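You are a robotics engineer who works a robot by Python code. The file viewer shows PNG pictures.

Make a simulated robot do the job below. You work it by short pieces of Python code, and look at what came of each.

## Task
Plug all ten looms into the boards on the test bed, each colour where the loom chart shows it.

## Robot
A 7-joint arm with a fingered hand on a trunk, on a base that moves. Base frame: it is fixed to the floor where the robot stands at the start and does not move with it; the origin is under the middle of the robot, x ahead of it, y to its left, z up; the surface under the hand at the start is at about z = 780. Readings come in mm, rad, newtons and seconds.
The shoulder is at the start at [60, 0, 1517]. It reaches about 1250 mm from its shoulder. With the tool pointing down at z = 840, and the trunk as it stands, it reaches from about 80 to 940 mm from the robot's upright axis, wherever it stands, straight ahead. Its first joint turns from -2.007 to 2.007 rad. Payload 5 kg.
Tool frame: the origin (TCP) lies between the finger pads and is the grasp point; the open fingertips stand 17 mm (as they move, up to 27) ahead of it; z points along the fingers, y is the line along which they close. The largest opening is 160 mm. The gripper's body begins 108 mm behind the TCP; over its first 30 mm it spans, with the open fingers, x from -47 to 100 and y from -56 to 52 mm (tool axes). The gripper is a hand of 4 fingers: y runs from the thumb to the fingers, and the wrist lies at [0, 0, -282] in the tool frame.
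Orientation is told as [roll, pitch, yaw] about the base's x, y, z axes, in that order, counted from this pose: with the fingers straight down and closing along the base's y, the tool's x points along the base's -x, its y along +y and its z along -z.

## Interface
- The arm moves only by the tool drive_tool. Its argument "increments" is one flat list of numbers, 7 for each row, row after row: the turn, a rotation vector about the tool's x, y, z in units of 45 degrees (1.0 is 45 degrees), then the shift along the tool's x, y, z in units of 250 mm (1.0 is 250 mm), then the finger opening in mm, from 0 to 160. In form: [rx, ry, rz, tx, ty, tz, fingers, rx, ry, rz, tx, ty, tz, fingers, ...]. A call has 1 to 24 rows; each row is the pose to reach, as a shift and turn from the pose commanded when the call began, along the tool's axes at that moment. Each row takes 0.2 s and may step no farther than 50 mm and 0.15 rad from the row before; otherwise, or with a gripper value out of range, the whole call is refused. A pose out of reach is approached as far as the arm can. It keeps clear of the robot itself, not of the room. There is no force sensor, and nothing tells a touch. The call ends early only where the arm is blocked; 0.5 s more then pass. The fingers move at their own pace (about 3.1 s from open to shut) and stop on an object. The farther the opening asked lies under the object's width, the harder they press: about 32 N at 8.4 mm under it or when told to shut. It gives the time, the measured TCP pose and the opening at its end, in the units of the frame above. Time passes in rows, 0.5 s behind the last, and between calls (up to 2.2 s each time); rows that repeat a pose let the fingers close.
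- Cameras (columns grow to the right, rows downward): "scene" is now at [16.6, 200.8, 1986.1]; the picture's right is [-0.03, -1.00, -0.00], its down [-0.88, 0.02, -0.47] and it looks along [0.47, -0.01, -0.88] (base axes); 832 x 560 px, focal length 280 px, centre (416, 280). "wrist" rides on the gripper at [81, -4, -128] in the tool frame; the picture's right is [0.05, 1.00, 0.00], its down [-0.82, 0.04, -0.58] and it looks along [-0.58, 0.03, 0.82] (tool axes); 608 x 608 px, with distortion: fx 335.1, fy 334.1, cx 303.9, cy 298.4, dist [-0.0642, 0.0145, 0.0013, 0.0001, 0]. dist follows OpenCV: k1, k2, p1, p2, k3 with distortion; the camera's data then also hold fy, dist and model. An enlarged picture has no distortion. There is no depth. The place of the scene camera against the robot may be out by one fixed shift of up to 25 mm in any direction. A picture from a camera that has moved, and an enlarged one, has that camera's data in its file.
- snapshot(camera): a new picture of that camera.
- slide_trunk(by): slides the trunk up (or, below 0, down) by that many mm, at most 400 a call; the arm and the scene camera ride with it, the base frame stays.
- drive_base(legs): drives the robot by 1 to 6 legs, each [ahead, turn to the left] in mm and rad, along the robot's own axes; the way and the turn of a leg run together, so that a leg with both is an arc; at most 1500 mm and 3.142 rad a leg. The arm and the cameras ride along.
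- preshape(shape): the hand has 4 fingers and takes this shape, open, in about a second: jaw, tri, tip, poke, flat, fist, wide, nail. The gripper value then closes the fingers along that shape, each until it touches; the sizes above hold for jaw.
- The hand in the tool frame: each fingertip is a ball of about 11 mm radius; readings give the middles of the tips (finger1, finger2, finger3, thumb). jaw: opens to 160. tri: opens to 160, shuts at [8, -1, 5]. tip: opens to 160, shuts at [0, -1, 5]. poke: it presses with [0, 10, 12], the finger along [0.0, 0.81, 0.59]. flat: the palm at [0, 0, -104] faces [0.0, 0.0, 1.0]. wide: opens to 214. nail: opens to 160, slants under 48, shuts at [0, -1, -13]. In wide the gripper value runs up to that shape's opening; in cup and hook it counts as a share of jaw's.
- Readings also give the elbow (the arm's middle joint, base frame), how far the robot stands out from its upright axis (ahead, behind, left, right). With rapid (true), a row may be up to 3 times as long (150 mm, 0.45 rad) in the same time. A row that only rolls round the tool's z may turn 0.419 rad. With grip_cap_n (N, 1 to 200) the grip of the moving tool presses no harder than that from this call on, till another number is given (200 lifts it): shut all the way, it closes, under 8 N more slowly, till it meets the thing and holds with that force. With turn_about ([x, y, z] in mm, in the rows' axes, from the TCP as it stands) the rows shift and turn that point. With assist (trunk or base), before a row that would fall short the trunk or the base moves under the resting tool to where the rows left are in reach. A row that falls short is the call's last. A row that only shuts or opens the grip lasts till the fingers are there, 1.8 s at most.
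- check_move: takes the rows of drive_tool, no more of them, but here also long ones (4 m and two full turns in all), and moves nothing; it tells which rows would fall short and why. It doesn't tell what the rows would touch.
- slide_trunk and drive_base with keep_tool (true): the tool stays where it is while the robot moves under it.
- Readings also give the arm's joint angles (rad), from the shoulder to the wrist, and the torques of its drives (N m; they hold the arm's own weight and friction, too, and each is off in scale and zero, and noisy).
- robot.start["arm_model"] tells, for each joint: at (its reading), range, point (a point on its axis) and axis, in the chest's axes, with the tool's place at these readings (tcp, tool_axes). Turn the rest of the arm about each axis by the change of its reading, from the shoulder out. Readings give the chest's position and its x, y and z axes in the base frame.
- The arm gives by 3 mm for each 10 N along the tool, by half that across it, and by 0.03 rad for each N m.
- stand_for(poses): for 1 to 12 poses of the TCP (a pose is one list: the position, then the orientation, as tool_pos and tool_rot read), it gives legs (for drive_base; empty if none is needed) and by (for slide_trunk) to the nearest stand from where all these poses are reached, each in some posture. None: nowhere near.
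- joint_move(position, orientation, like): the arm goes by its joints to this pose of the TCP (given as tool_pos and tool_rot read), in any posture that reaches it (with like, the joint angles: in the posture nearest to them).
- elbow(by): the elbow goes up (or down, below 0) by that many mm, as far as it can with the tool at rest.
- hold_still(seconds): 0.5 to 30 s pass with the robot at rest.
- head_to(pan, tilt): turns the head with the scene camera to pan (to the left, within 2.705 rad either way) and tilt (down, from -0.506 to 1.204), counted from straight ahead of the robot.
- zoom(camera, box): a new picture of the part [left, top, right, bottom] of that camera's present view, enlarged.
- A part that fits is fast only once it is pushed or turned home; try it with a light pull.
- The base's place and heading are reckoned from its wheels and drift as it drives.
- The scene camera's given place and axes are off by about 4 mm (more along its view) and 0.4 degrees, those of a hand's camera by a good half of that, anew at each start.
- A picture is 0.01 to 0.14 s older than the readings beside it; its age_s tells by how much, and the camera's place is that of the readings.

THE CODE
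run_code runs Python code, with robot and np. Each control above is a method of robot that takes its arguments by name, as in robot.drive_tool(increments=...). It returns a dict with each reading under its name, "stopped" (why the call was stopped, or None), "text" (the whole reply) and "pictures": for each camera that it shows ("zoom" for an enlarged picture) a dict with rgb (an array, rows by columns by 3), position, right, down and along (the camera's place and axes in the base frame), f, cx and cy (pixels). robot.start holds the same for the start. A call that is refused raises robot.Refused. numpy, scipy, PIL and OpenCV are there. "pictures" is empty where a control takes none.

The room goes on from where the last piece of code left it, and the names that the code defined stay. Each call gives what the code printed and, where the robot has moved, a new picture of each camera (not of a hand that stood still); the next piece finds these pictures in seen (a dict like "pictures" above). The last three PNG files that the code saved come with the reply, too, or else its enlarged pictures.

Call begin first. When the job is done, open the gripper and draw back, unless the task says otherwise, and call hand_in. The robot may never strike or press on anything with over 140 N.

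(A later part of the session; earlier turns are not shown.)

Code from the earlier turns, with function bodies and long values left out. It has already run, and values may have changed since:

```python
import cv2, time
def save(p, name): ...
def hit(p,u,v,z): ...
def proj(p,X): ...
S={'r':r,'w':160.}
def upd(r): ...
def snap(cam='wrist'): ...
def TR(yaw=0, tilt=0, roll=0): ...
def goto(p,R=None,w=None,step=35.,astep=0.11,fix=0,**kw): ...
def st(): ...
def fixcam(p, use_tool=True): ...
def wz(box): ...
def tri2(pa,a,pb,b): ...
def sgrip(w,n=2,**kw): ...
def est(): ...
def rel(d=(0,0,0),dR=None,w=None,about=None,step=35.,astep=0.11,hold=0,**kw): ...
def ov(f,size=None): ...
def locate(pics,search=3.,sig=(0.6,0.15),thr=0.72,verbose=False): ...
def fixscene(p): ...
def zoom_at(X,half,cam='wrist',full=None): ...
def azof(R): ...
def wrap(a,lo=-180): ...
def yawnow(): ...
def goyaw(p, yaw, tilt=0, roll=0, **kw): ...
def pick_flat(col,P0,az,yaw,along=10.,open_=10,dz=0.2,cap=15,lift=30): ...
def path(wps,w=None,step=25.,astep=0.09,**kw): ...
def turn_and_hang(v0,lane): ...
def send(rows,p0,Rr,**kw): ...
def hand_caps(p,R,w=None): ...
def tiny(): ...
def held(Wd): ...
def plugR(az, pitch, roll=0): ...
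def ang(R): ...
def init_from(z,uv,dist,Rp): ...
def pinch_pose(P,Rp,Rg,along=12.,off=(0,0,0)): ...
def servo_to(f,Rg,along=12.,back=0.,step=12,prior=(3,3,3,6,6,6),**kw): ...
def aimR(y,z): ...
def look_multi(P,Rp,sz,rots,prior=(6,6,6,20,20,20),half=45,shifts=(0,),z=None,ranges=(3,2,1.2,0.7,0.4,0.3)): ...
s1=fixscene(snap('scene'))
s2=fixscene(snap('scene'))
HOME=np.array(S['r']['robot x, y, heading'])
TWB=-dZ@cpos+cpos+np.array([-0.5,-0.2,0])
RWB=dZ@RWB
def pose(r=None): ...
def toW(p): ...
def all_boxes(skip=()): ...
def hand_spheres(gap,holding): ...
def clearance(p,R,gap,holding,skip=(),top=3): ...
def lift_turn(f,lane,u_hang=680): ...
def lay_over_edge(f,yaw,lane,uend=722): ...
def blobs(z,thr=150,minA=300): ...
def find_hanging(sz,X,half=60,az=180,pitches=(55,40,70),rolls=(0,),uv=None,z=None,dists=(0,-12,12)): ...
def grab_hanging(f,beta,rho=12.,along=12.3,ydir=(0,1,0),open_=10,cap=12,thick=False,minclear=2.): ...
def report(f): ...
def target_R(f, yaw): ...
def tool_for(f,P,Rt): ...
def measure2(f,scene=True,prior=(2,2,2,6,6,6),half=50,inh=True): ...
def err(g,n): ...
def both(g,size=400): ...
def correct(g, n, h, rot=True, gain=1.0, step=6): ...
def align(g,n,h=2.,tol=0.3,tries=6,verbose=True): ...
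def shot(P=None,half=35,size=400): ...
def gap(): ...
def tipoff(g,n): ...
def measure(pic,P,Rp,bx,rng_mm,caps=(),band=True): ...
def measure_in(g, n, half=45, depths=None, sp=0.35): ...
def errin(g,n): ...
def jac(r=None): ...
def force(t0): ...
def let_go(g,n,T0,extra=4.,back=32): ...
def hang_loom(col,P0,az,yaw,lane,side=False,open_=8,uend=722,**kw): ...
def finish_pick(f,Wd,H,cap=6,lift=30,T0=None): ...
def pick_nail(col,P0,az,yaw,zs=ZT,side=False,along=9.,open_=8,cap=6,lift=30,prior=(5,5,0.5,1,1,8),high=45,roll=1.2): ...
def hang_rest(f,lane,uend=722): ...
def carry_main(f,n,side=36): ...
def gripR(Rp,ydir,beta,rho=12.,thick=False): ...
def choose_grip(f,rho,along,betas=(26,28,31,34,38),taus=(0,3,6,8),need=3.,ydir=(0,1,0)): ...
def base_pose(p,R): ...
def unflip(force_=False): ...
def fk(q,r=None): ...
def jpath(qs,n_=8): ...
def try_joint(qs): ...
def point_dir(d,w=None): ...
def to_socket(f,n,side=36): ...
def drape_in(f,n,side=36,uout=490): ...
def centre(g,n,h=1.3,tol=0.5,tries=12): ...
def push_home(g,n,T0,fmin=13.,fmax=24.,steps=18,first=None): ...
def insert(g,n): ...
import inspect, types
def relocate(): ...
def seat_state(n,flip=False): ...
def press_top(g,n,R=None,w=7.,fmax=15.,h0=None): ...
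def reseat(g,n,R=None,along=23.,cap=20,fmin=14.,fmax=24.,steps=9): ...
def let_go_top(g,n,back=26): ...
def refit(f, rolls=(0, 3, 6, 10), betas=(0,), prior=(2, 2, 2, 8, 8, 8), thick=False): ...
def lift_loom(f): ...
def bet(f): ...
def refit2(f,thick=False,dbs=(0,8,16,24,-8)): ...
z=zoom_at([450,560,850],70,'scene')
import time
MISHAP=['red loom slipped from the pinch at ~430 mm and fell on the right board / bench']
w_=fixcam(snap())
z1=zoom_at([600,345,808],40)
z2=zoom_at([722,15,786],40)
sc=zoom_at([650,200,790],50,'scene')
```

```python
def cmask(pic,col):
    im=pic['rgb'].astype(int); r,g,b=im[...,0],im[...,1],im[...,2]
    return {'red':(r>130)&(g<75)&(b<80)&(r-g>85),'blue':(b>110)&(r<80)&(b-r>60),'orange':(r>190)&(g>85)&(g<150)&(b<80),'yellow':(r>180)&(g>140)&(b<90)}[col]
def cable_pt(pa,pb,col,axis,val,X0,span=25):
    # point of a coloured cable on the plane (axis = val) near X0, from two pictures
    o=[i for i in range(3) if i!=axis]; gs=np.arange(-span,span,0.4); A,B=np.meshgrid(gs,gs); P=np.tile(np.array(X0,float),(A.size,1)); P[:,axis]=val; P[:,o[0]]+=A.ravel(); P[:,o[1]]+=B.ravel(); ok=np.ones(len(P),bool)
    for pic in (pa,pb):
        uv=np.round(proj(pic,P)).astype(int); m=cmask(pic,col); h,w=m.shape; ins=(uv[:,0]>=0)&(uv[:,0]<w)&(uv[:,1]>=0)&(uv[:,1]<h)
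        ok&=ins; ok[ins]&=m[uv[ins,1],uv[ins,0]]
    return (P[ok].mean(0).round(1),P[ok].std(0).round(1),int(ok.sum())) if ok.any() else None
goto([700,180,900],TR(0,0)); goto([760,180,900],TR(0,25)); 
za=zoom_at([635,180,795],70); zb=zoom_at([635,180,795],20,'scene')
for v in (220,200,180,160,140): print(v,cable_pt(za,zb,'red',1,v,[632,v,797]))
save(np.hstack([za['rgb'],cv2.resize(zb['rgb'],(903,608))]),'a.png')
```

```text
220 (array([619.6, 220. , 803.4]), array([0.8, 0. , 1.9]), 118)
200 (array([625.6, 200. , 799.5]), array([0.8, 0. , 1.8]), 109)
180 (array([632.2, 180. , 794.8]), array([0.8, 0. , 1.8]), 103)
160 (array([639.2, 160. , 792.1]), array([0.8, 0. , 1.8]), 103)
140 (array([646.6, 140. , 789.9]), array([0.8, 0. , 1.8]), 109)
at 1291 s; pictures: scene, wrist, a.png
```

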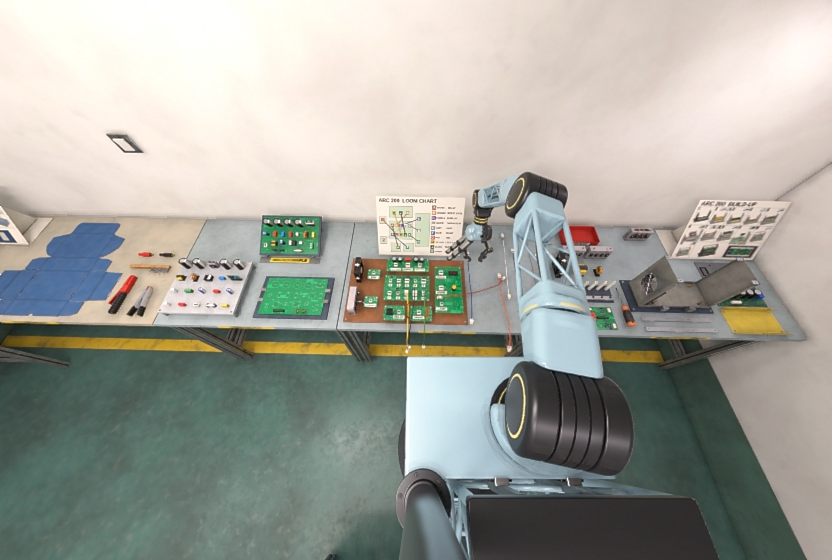

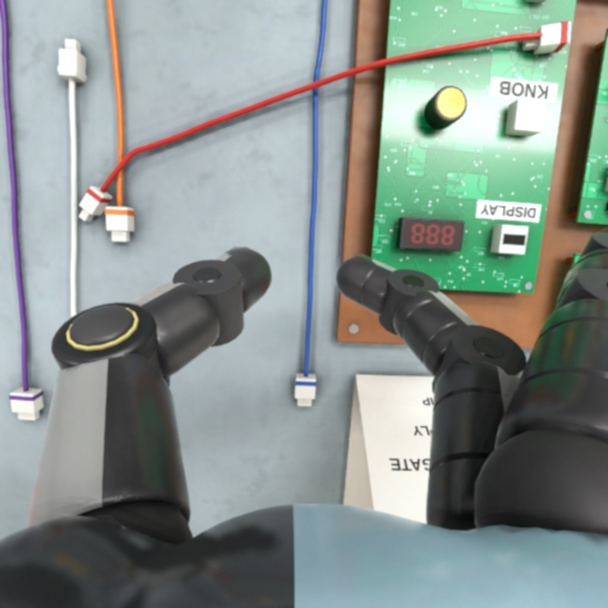

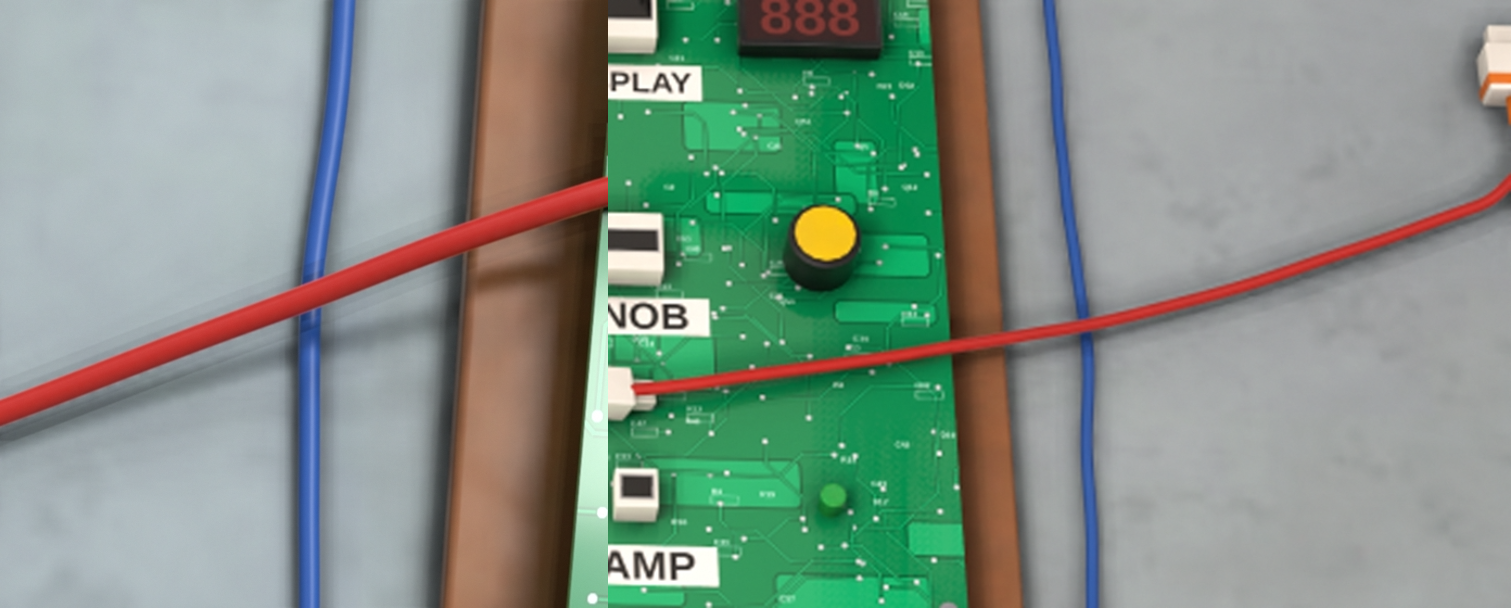

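```python
Rg=TR(-90,10,11); C=np.array([626.6,197,794.6]); mid=np.array([0,-1,4.8]); tgt=C-Rg@mid
print(clearance(tgt,Rg,36,False),clearance(tgt,Rg,18,True))
goto([680,190,900],TR(-45,5)); goto(tgt+[0,0,45],Rg,w=13); sgrip(13,2,grip_cap_n=12)
p,R=relocate(); rel(tgt+[0,0,20]-p,Rg@R.T,step=10); T0=S['r']['joint torques']
p,R=relocate(); rel(tgt-p,step=7); print(force(T0).round(1),est()[0].round(1),tgt.round(1))
z=zoom_at(C,60); save(z,'a.png')
```

```text
[(0.1, 'bench', 'thumb'), (1.7, 'bed', 'thumb'), (18.6, 'rightb', 'thumb')] [(1.8, 'bench', 'thumb'), (2.0, 'bed', 'thumb'), (4.9, 'rightb', 'outer+30')]
[-2.8  0.3  9.4] [624.3 195.2 802.1] [626.7 196.2 799.4]
at 1299 s; pictures: scene, wrist, a.png
```

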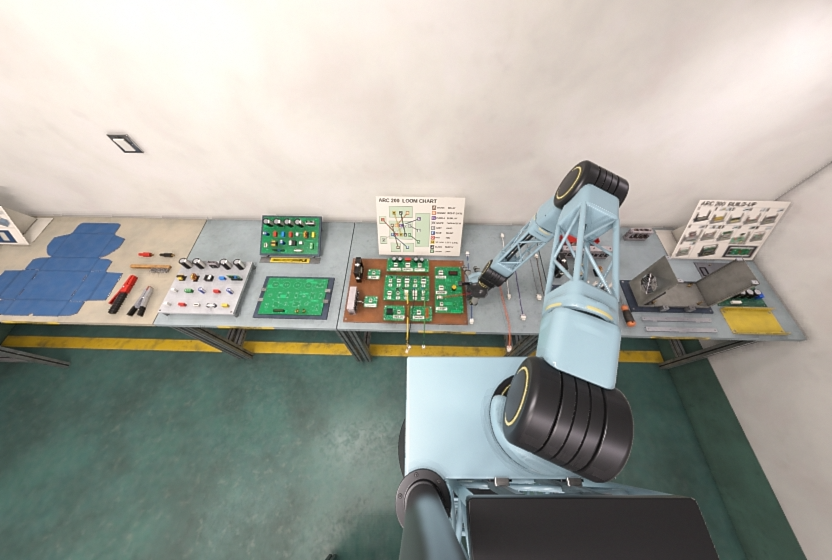

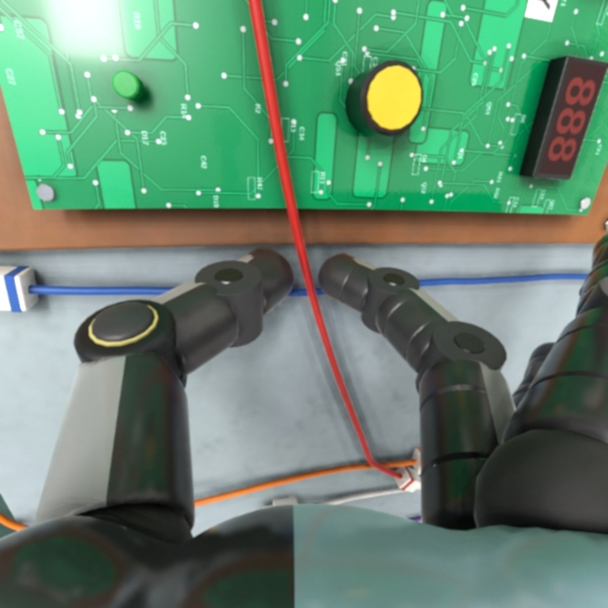

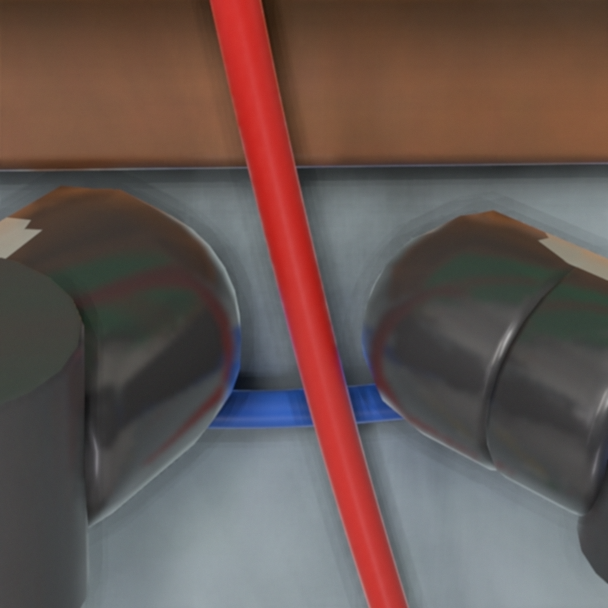

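```python
rel([1.5,0.5,1.3],step=3); print(force(T0).round(1))
sgrip(0,2,grip_cap_n=15); rel([0,0,40],step=10); print(gap(),S['r']['fingertips'])
z=zoom_at(pose()[0],60); save(z,'a.png')
```

```text
[-2.5 -2.2 10.5]
23.7 [[30.1, 97.6, 4.1], [-0.1, 10.5, 7.6], [-29.6, 94.6, 3.9], [0.3, -13.2, 4.9]]
at 1303 s; pictures: scene, wrist, a.png
```

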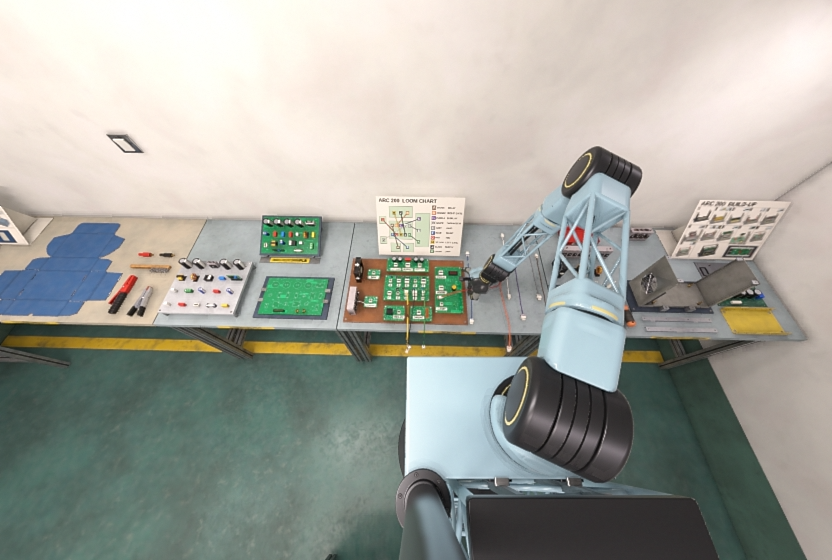

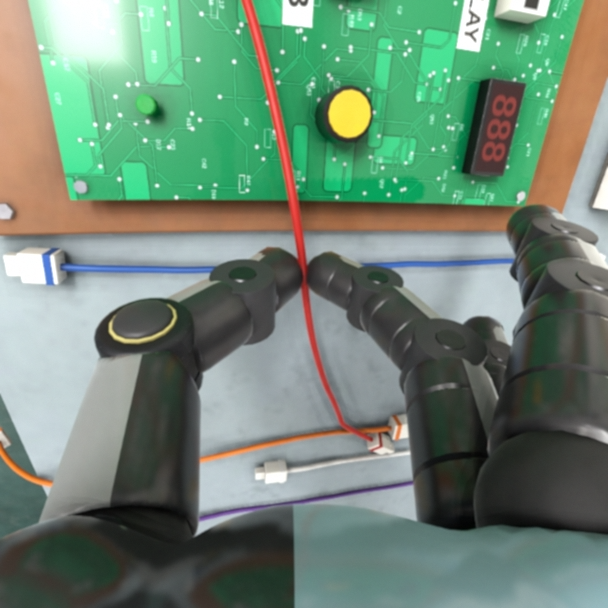

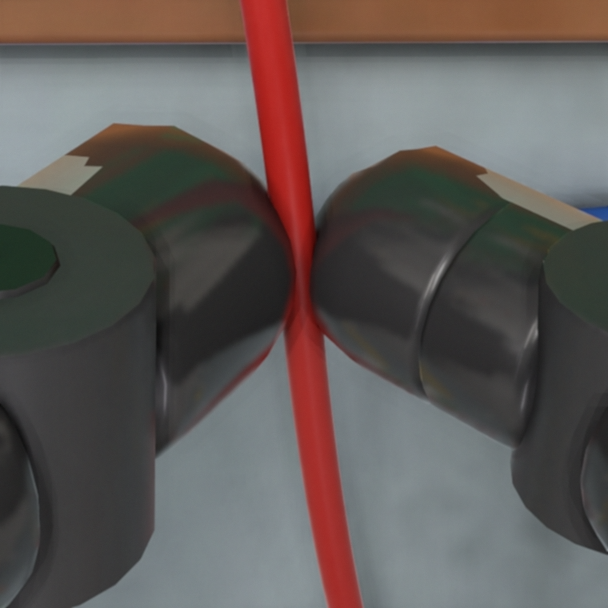

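```python
goto([630,197,985],TR(-90,0,0),step=20); goto([620,110,990],TR(-100,0),step=20); print(gap())
goto([560,104,990],TR(-180,0),astep=0.09); print(gap()); upd(robot.hold_still(seconds=1)); st()
z=zoom_at([560,104,900],55,'scene'); save(z,'a.png')
```

```text
23.7
23.5
t 1313.3 p [558.7 107.  992.7] z [-0.    -0.003 -1.   ] y [-0.003 -1.     0.003] w 0.0 q [0.161, 1.056, -0.091, 2.04, 1.019, 0.089, 0.375] trunk 112.0
at 1314 s; pictures: scene, wrist, a.png
```

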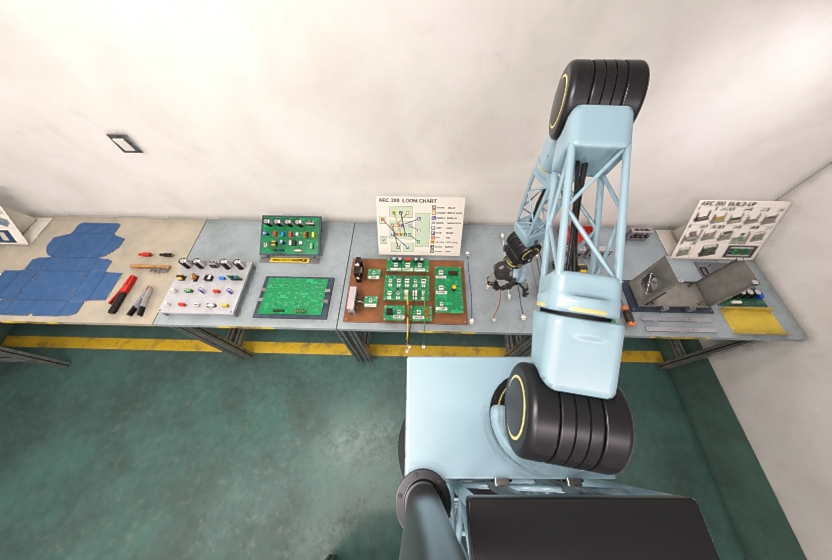

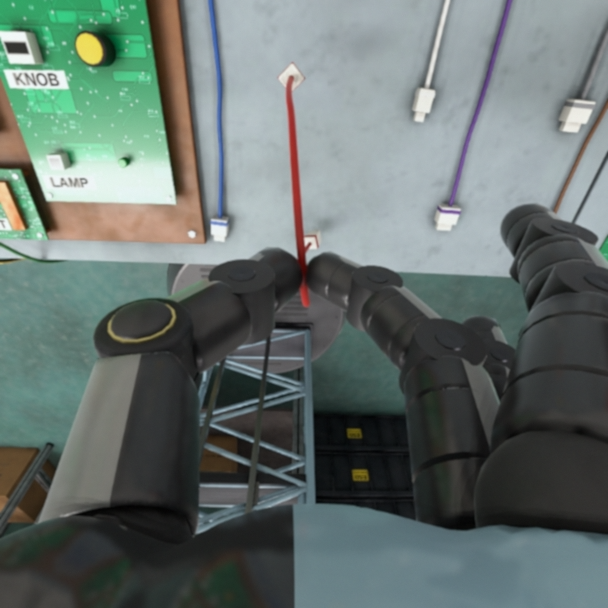

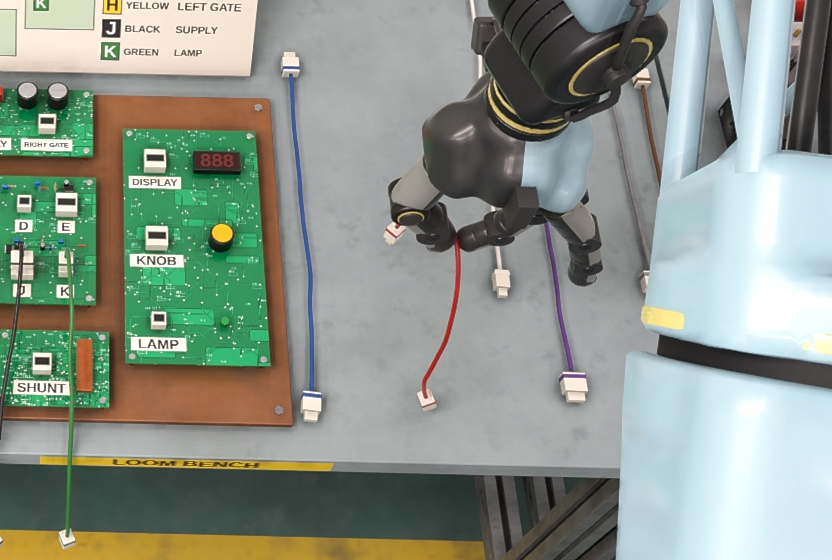

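```python
w_=fixcam(snap()); print(tri2(z,(427,400),w_,(310,242)),tri2(z,(394,233),w_,(291,76)))
z1=zoom_at([300,0,0],70,'scene'); z2=wz([200,200,500,500]); save(np.hstack([cv2.resize(z1['rgb'],(903,608)),z2['rgb']]),'a.png')
```

```text
(array([491.55,  94.85, 808.88]), np.float64(1.7)) (array([635.93, 118.08, 851.03]), np.float64(1.11))
at 1314 s; pictures: a.png
```

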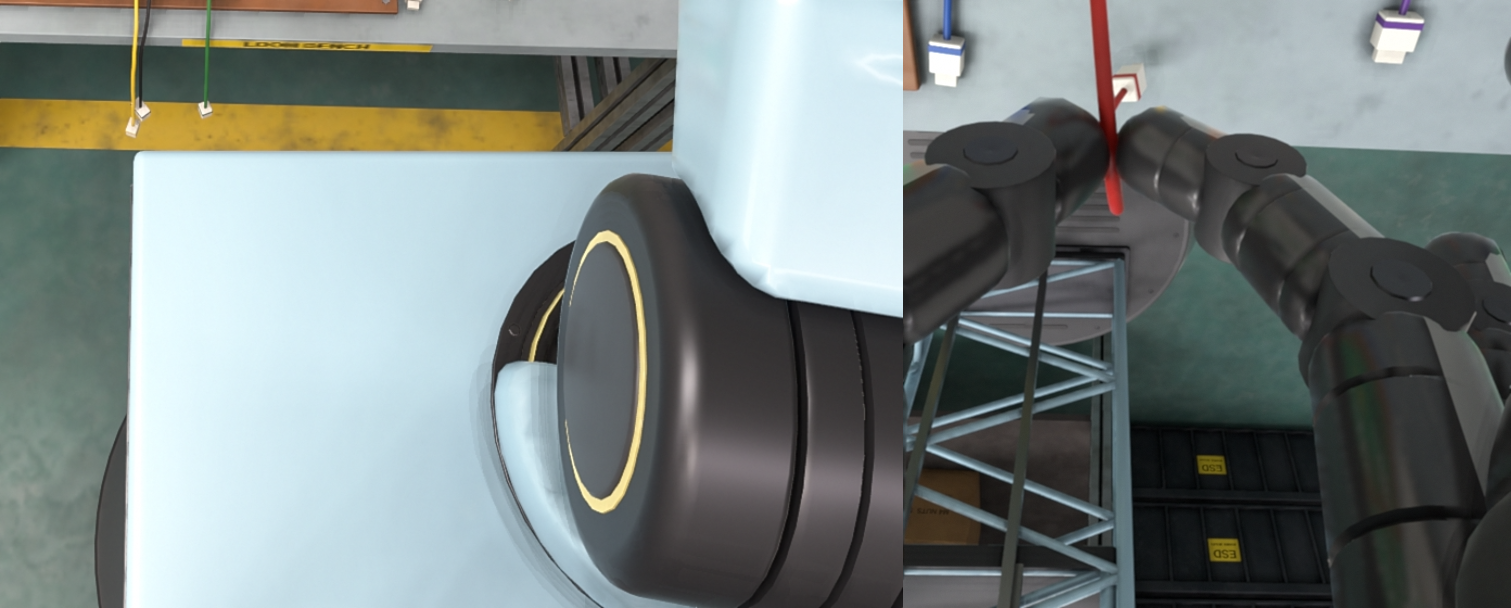

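```python
path([([555,106,1008],None),([488,108,1008],None),([486,108,950],None),([520,106,880],None),([562,104,815],TR(-180,0,5)),([567,104,801],None)],step=14); print(gap())
sgrip(16,3); rel([0,0,90],step=20); st()
z=zoom_at([560,104,790],55,'scene'); save(z,'a.png')
```

```text
24.0
t 1323.0 p [565.1 104.2 892.1] z [-0.003 -0.084 -0.996] y [-0.003 -0.996  0.084] w 17.6 q [0.168, 1.265, -0.037, 1.894, 1.065, -0.054, 0.356] trunk 112.0
at 1323 s; pictures: scene, wrist, a.png
```

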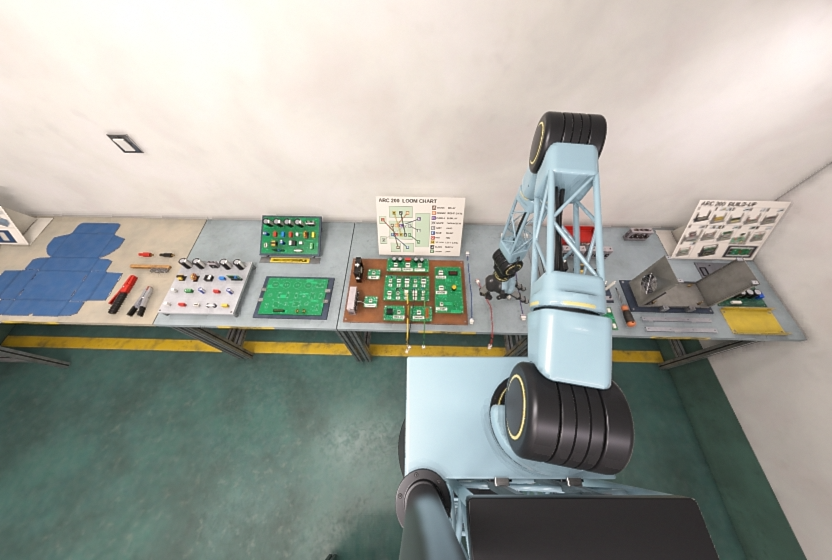

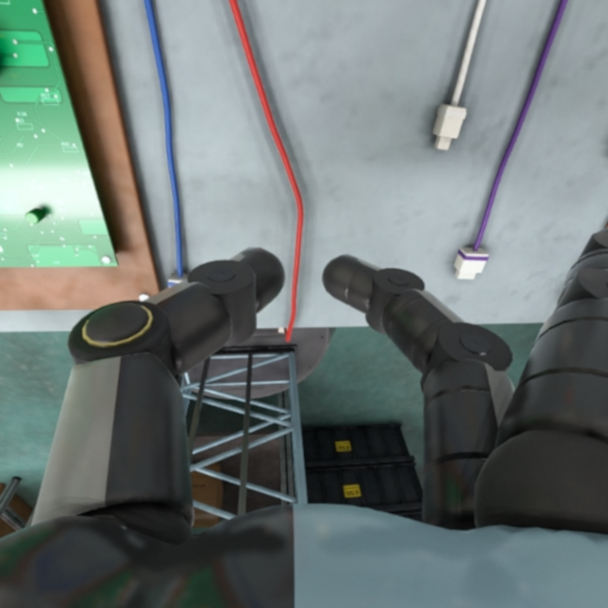

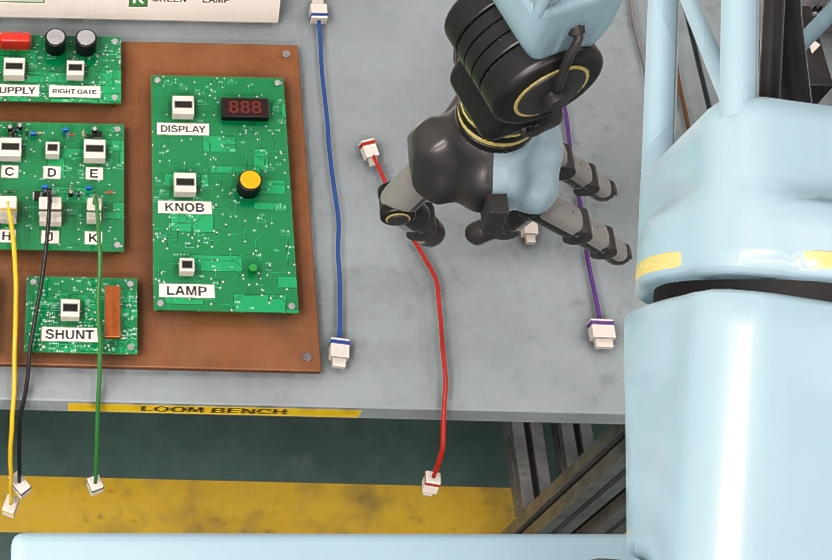

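```python
goto([620,60,980],TR(-90,0)); goto([620,40,980],TR(0,0)); upd(robot.elbow(by=400)); st(); goto([420,20,900],TR(0,0),w=32); goto([370,20,830],TR(0,0)); st()
z=wz([100,20,500,420]); save(z,'a.png')
```

```text
t 1332.1 p [621.2  42.  981.5] z [ 0.     0.002 -1.   ] y [0.001 1.    0.002] w 17.6 q [0.429, 1.114, 0.12, 1.838, -0.503, 0.222, -1.428] trunk 112.0
t 1335.6 p [368.3  21.1 831. ] z [ 0.     0.002 -1.   ] y [0.001 1.    0.002] w 32.6 q [0.361, 1.431, -0.182, 2.094, -0.459, -0.419, -1.504] trunk 112.0
at 1336 s; pictures: scene, wrist, a.png
```

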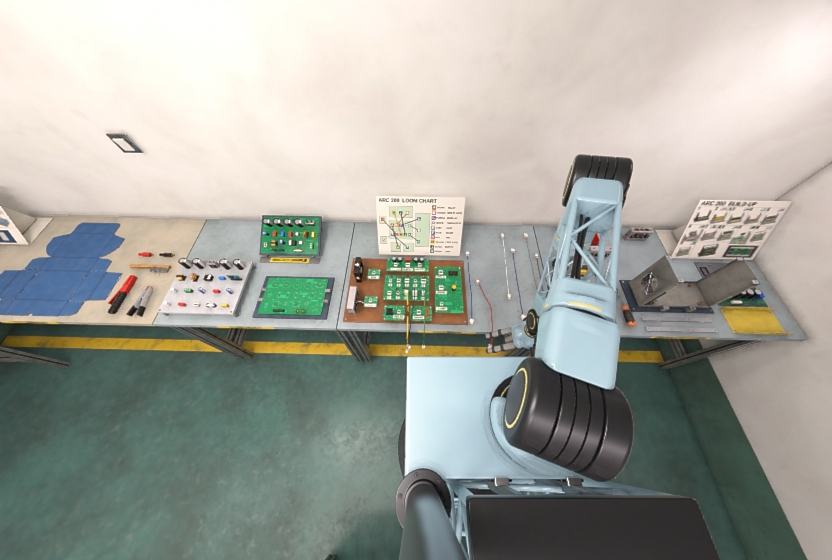

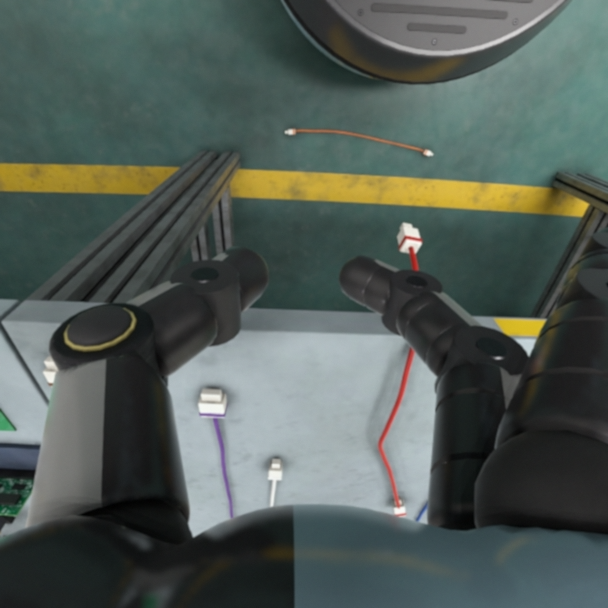

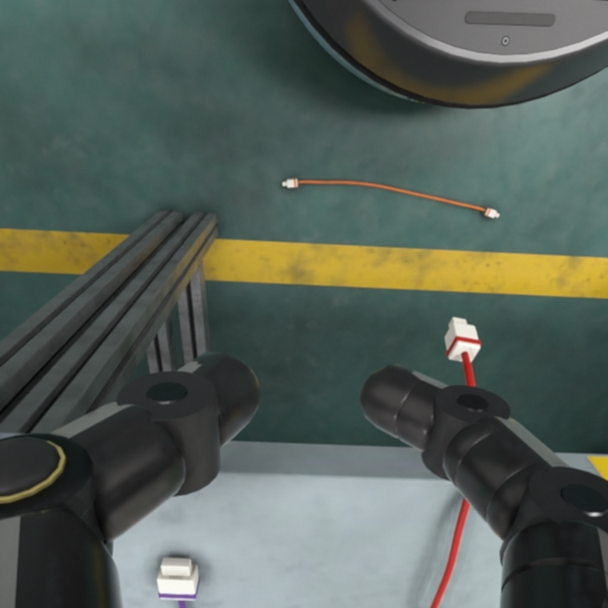

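```python
MISHAP.append('orange loom slid off the bench to the floor while the red loom lying across it was lifted')
OA=hit(z,290,183,6); OB=hit(z,492,213,6); print(OA,OB)
import linecache
ks=sorted([k for k in linecache.cache if k.startswith('code')],key=lambda k:int(k[4:]))
hits=[k for k in ks if any(('drive_base' in l or 'slide_trunk' in l or 'base_pose' in l) for l in linecache.cache[k][2])]
print(hits)
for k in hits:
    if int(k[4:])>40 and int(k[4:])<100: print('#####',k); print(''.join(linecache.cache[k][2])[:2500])
tiny()
```

```text
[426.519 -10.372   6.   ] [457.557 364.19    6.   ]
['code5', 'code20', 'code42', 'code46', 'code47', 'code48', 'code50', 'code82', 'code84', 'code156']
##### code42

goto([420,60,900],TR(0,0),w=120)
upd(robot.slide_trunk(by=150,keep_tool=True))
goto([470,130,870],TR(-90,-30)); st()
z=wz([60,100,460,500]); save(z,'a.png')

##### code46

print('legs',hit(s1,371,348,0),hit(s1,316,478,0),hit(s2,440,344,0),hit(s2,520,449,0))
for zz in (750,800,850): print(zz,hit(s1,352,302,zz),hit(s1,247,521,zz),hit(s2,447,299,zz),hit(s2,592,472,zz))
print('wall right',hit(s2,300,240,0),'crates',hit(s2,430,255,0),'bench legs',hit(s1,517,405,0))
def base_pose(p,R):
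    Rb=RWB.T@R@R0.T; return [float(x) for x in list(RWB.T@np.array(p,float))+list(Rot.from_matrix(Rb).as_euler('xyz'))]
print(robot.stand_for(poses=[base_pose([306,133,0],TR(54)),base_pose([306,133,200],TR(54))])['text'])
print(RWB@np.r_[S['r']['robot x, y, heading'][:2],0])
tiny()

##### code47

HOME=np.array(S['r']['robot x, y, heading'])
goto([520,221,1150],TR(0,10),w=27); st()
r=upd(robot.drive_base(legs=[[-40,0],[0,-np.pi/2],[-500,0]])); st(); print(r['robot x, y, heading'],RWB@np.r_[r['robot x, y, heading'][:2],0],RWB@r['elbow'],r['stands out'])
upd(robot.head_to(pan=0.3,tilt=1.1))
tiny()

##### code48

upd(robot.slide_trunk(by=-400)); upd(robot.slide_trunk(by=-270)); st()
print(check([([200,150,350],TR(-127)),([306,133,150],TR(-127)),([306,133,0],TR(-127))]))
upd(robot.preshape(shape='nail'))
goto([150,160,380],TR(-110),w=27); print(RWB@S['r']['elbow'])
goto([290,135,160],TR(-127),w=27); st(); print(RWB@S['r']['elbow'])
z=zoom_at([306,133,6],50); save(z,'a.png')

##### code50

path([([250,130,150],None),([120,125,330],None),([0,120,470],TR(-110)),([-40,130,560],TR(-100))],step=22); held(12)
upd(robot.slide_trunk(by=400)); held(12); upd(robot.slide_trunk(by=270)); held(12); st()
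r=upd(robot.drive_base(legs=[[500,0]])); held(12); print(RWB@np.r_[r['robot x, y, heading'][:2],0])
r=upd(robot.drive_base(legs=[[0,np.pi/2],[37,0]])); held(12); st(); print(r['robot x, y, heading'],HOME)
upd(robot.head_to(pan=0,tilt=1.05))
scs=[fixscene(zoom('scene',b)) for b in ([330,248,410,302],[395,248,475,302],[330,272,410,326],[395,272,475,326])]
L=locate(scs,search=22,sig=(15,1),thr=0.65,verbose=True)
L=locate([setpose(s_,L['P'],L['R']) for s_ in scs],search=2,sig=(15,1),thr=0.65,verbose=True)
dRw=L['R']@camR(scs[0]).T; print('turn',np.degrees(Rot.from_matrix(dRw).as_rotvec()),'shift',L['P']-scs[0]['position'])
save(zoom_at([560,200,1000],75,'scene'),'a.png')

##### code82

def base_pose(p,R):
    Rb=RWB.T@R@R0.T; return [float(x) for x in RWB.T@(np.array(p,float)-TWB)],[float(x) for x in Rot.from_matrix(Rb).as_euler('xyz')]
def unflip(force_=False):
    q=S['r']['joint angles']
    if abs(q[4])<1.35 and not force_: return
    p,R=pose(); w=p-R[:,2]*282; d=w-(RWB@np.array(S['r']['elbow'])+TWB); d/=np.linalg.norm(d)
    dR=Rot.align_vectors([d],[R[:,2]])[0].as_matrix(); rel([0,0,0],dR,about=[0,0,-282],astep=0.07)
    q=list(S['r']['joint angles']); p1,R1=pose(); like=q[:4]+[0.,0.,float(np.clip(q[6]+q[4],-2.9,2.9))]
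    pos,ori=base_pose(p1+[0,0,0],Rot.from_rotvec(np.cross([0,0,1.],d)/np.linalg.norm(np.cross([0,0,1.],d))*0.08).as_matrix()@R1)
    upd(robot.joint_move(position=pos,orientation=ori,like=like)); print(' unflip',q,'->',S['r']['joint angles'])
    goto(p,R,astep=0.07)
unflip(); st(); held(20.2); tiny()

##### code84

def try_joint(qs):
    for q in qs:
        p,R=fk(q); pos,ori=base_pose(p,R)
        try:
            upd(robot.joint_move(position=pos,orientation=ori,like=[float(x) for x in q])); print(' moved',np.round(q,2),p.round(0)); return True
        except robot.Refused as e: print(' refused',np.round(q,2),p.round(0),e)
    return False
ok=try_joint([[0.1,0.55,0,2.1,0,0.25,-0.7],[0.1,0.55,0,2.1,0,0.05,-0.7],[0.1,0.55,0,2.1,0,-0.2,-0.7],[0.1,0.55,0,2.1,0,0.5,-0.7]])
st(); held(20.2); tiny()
at 1336 s; pictures: t.png
```

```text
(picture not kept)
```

```python
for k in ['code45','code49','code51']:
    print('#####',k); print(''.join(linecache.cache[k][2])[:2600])
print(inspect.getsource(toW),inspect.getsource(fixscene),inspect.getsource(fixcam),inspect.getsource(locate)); print(RWB,TWB,HOME,S['r']['robot x, y, heading'],S['r']['trunk travel left (down, up)'],S['r']['stands out'],S['r']['head pan, tilt'])
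tiny()
```

```text
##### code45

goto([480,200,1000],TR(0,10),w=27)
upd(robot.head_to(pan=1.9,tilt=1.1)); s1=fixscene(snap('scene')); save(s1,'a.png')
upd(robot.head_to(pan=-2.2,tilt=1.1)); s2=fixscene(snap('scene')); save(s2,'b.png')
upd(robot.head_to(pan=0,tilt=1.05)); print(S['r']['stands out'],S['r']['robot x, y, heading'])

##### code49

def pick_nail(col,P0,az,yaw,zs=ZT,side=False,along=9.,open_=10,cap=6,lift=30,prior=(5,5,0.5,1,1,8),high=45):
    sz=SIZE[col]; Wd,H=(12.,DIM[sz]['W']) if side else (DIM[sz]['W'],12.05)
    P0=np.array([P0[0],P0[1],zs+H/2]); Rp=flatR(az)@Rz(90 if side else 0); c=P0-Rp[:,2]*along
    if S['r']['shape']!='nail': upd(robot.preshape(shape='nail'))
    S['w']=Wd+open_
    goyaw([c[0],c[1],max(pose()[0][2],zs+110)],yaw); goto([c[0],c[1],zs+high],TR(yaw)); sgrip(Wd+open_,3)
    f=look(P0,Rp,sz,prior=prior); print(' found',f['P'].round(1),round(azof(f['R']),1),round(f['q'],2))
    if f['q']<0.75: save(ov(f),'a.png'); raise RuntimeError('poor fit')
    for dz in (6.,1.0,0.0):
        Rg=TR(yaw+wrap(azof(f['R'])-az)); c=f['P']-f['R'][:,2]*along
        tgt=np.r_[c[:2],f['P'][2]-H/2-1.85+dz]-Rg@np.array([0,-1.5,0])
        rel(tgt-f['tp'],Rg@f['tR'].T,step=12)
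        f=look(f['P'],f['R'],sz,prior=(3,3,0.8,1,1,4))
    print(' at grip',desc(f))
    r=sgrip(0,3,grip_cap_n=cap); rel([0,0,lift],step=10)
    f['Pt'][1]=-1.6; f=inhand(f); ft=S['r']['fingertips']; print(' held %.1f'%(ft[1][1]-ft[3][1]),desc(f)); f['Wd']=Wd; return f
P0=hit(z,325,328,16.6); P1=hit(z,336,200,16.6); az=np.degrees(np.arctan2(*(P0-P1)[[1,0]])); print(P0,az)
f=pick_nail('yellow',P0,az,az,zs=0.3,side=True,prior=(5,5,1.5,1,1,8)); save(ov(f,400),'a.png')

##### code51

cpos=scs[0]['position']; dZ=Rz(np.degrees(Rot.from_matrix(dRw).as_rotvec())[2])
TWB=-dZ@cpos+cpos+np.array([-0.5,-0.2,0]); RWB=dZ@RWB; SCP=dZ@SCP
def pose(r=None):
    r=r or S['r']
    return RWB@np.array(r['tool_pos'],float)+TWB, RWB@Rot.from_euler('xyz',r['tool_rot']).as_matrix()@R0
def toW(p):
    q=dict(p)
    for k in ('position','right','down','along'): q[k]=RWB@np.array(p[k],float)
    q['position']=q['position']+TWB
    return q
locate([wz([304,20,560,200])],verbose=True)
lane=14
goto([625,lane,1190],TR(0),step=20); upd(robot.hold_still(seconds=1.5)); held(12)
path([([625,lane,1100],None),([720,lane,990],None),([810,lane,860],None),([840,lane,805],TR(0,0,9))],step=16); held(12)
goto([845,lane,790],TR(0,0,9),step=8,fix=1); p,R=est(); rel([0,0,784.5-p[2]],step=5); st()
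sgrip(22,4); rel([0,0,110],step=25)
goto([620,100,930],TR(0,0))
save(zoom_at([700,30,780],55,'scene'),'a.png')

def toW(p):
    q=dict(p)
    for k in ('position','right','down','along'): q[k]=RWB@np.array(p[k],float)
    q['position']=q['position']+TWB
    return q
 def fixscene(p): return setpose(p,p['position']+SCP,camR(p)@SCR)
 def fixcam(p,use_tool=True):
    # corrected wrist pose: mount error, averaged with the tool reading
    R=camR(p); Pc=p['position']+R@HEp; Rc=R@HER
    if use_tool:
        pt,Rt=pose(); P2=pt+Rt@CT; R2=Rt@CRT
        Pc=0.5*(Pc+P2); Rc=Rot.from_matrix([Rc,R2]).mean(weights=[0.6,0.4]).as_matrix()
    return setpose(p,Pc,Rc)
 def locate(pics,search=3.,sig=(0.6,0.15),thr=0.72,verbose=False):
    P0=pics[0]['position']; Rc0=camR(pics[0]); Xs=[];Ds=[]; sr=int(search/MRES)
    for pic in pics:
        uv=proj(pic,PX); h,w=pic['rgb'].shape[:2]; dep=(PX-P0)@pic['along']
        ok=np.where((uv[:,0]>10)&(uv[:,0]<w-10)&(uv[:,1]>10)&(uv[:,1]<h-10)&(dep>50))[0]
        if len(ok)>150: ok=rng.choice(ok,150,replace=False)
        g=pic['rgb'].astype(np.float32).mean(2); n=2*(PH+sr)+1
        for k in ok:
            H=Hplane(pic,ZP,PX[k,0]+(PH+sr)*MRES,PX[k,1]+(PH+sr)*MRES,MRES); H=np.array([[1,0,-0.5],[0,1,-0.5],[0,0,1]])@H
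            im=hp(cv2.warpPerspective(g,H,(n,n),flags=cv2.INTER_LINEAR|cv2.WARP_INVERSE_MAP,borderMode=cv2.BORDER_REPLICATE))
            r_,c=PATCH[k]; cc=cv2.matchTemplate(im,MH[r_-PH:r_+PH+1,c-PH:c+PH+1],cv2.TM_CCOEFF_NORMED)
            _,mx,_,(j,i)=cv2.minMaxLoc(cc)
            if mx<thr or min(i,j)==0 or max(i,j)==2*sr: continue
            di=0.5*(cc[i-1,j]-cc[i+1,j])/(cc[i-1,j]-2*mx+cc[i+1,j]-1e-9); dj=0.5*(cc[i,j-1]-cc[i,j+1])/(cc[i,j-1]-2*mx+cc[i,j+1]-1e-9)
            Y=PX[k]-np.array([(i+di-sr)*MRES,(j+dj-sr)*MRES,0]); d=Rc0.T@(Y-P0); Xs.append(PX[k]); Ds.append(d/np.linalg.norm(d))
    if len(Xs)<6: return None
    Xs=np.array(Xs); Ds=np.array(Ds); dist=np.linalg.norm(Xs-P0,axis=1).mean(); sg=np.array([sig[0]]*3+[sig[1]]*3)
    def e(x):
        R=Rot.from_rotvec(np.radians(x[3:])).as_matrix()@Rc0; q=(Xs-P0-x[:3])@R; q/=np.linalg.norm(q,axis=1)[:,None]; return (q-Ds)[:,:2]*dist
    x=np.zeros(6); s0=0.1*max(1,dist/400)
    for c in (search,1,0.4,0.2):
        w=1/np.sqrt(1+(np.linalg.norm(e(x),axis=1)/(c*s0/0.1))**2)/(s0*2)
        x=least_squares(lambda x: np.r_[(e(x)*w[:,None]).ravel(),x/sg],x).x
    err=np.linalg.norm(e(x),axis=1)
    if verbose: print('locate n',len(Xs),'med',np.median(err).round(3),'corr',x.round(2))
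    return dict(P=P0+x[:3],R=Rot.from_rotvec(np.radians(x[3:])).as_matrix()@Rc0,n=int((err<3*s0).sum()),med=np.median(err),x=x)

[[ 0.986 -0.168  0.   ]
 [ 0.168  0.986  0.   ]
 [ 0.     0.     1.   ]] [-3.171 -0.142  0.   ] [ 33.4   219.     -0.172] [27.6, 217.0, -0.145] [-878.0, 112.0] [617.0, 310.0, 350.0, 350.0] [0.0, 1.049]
at 1336 s; pictures: t.png
```

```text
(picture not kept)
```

```python
try:
    print('legs',hit(s1,371,348,0),hit(s1,316,478,0),hit(s2,440,344,0),hit(s2,520,449,0))
    for zz in (750,800): print(zz,hit(s1,352,302,zz),hit(s1,247,521,zz),hit(s2,447,299,zz),hit(s2,592,472,zz))
    print('wall right',hit(s2,300,240,0),'crates',hit(s2,430,255,0),'bench legs',hit(s1,517,405,0))
    save(s1,'a.png'); save(s2,'b.png')
except Exception as e: print(e)
for P in (OA,OB):
    ps=[sum(base_pose([P[0],P[1],zz],TR(-90)),[]) for zz in (0,200)]
    print(robot.stand_for(poses=ps)['text'])
print(hit(z,215,213,0),hit(z,165,211,0),hit(z,450,106,60))
z1=zoom_at(OA,14); z2=zoom_at(OB,14); save(np.hstack([z1['rgb'],z2['rgb']]),'c.png')
```

```text
legs [-527.861  846.537    0.   ] [-530.189   59.432    0.   ] [-533.665   77.245    0.   ] [-532.039  851.834    0.   ]
750 [-523.429  881.912  750.   ] [-518.225   52.604  750.   ] [-523.749   46.727  750.   ] [-523.884  868.055  750.   ]
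800 [-505.089  866.267  800.   ] [-500.102   71.681  800.   ] [-506.215   60.539  800.   ] [-506.345  847.479  800.   ]
wall right [ -122.27  -1301.791     0.   ] crates [-918.363 -546.24    -0.   ] bench legs [490.494 817.701   0.   ]
legs: []
by: -600.0
legs: []
by: -600.0
[ 484.668 -148.382    0.   ] [ 485.883 -240.694    0.   ] [297.97  237.198  60.   ]
at 1336 s; pictures: scene, wrist, a.png, b.png, c.png
```

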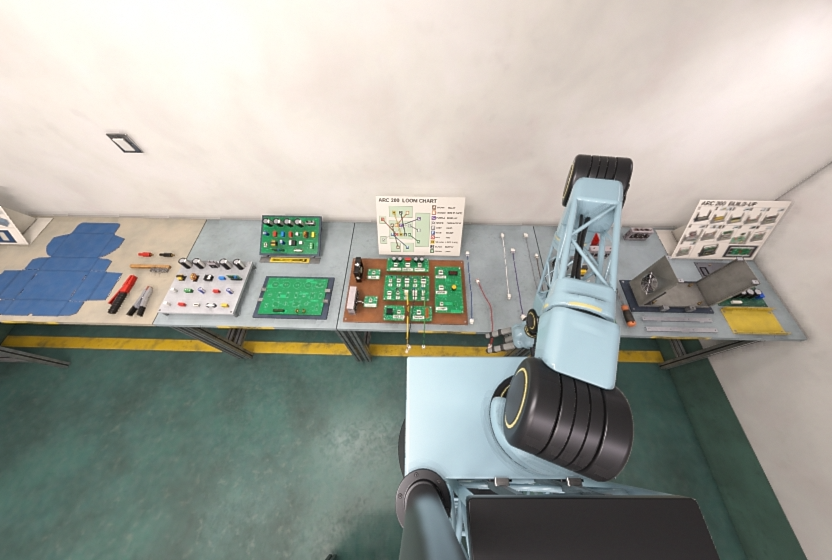

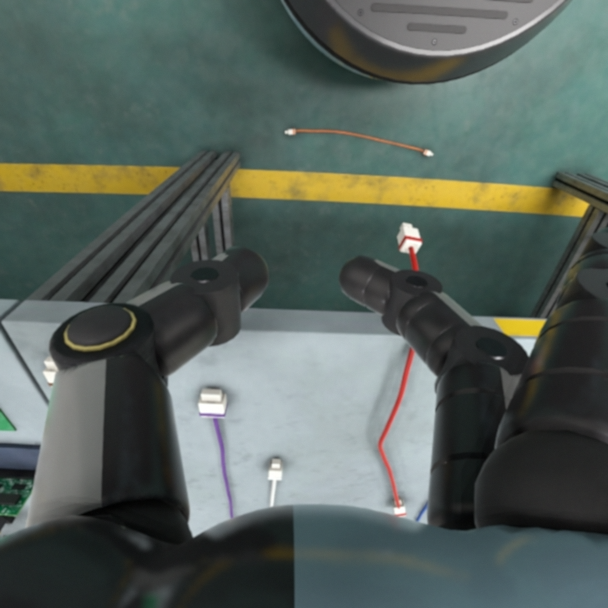

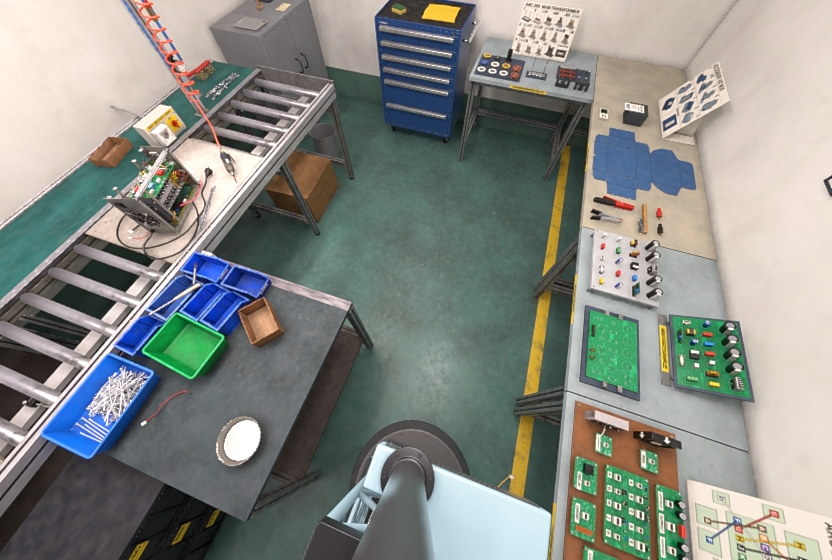

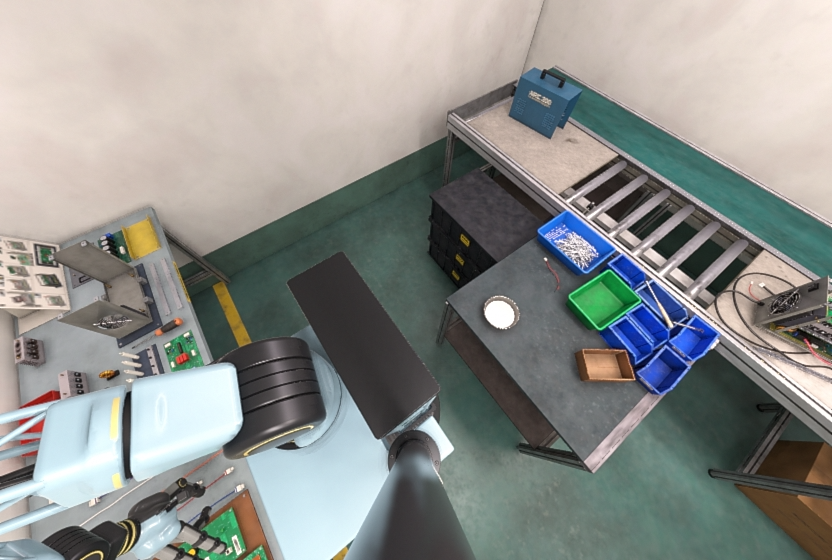

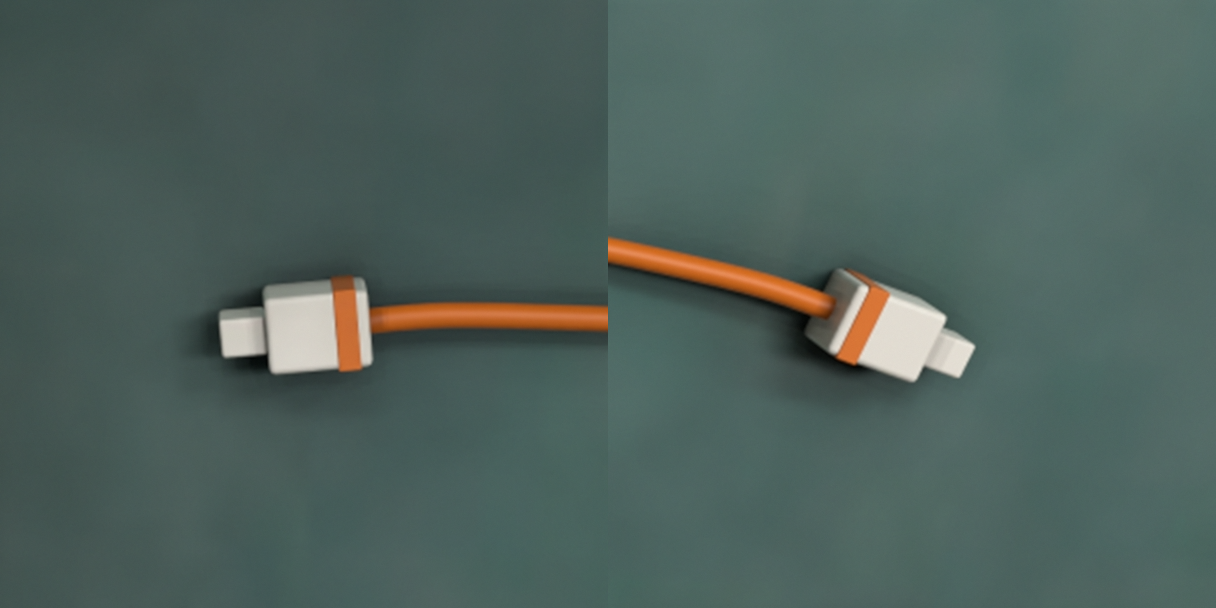

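```python
goto([378,112,800],TR(0,0),w=32); st()
f=find_hanging('s',[390,118,715],half=50,pitches=(62,74,50),rolls=(0,20,-20,40,-40),dists=(0,-10,10)); save(ov(f,500),'a.png')
```

```text
t 1337.2 p [379.1 111.1 800.4] z [-0.003 -0.001 -1.   ] y [-0.004  1.    -0.001] w 32.6 q [0.171, 1.491, -0.129, 2.094, -0.293, -0.459, -1.47] trunk 112.0
 hanging [393.1 104.4 710.6] nose [-0.3   0.02 -0.95] pitch 72.3 az 176.0 | wid [ 0.15  0.99 -0.02] 0.91
at 1337 s; pictures: scene, wrist, a.png
```

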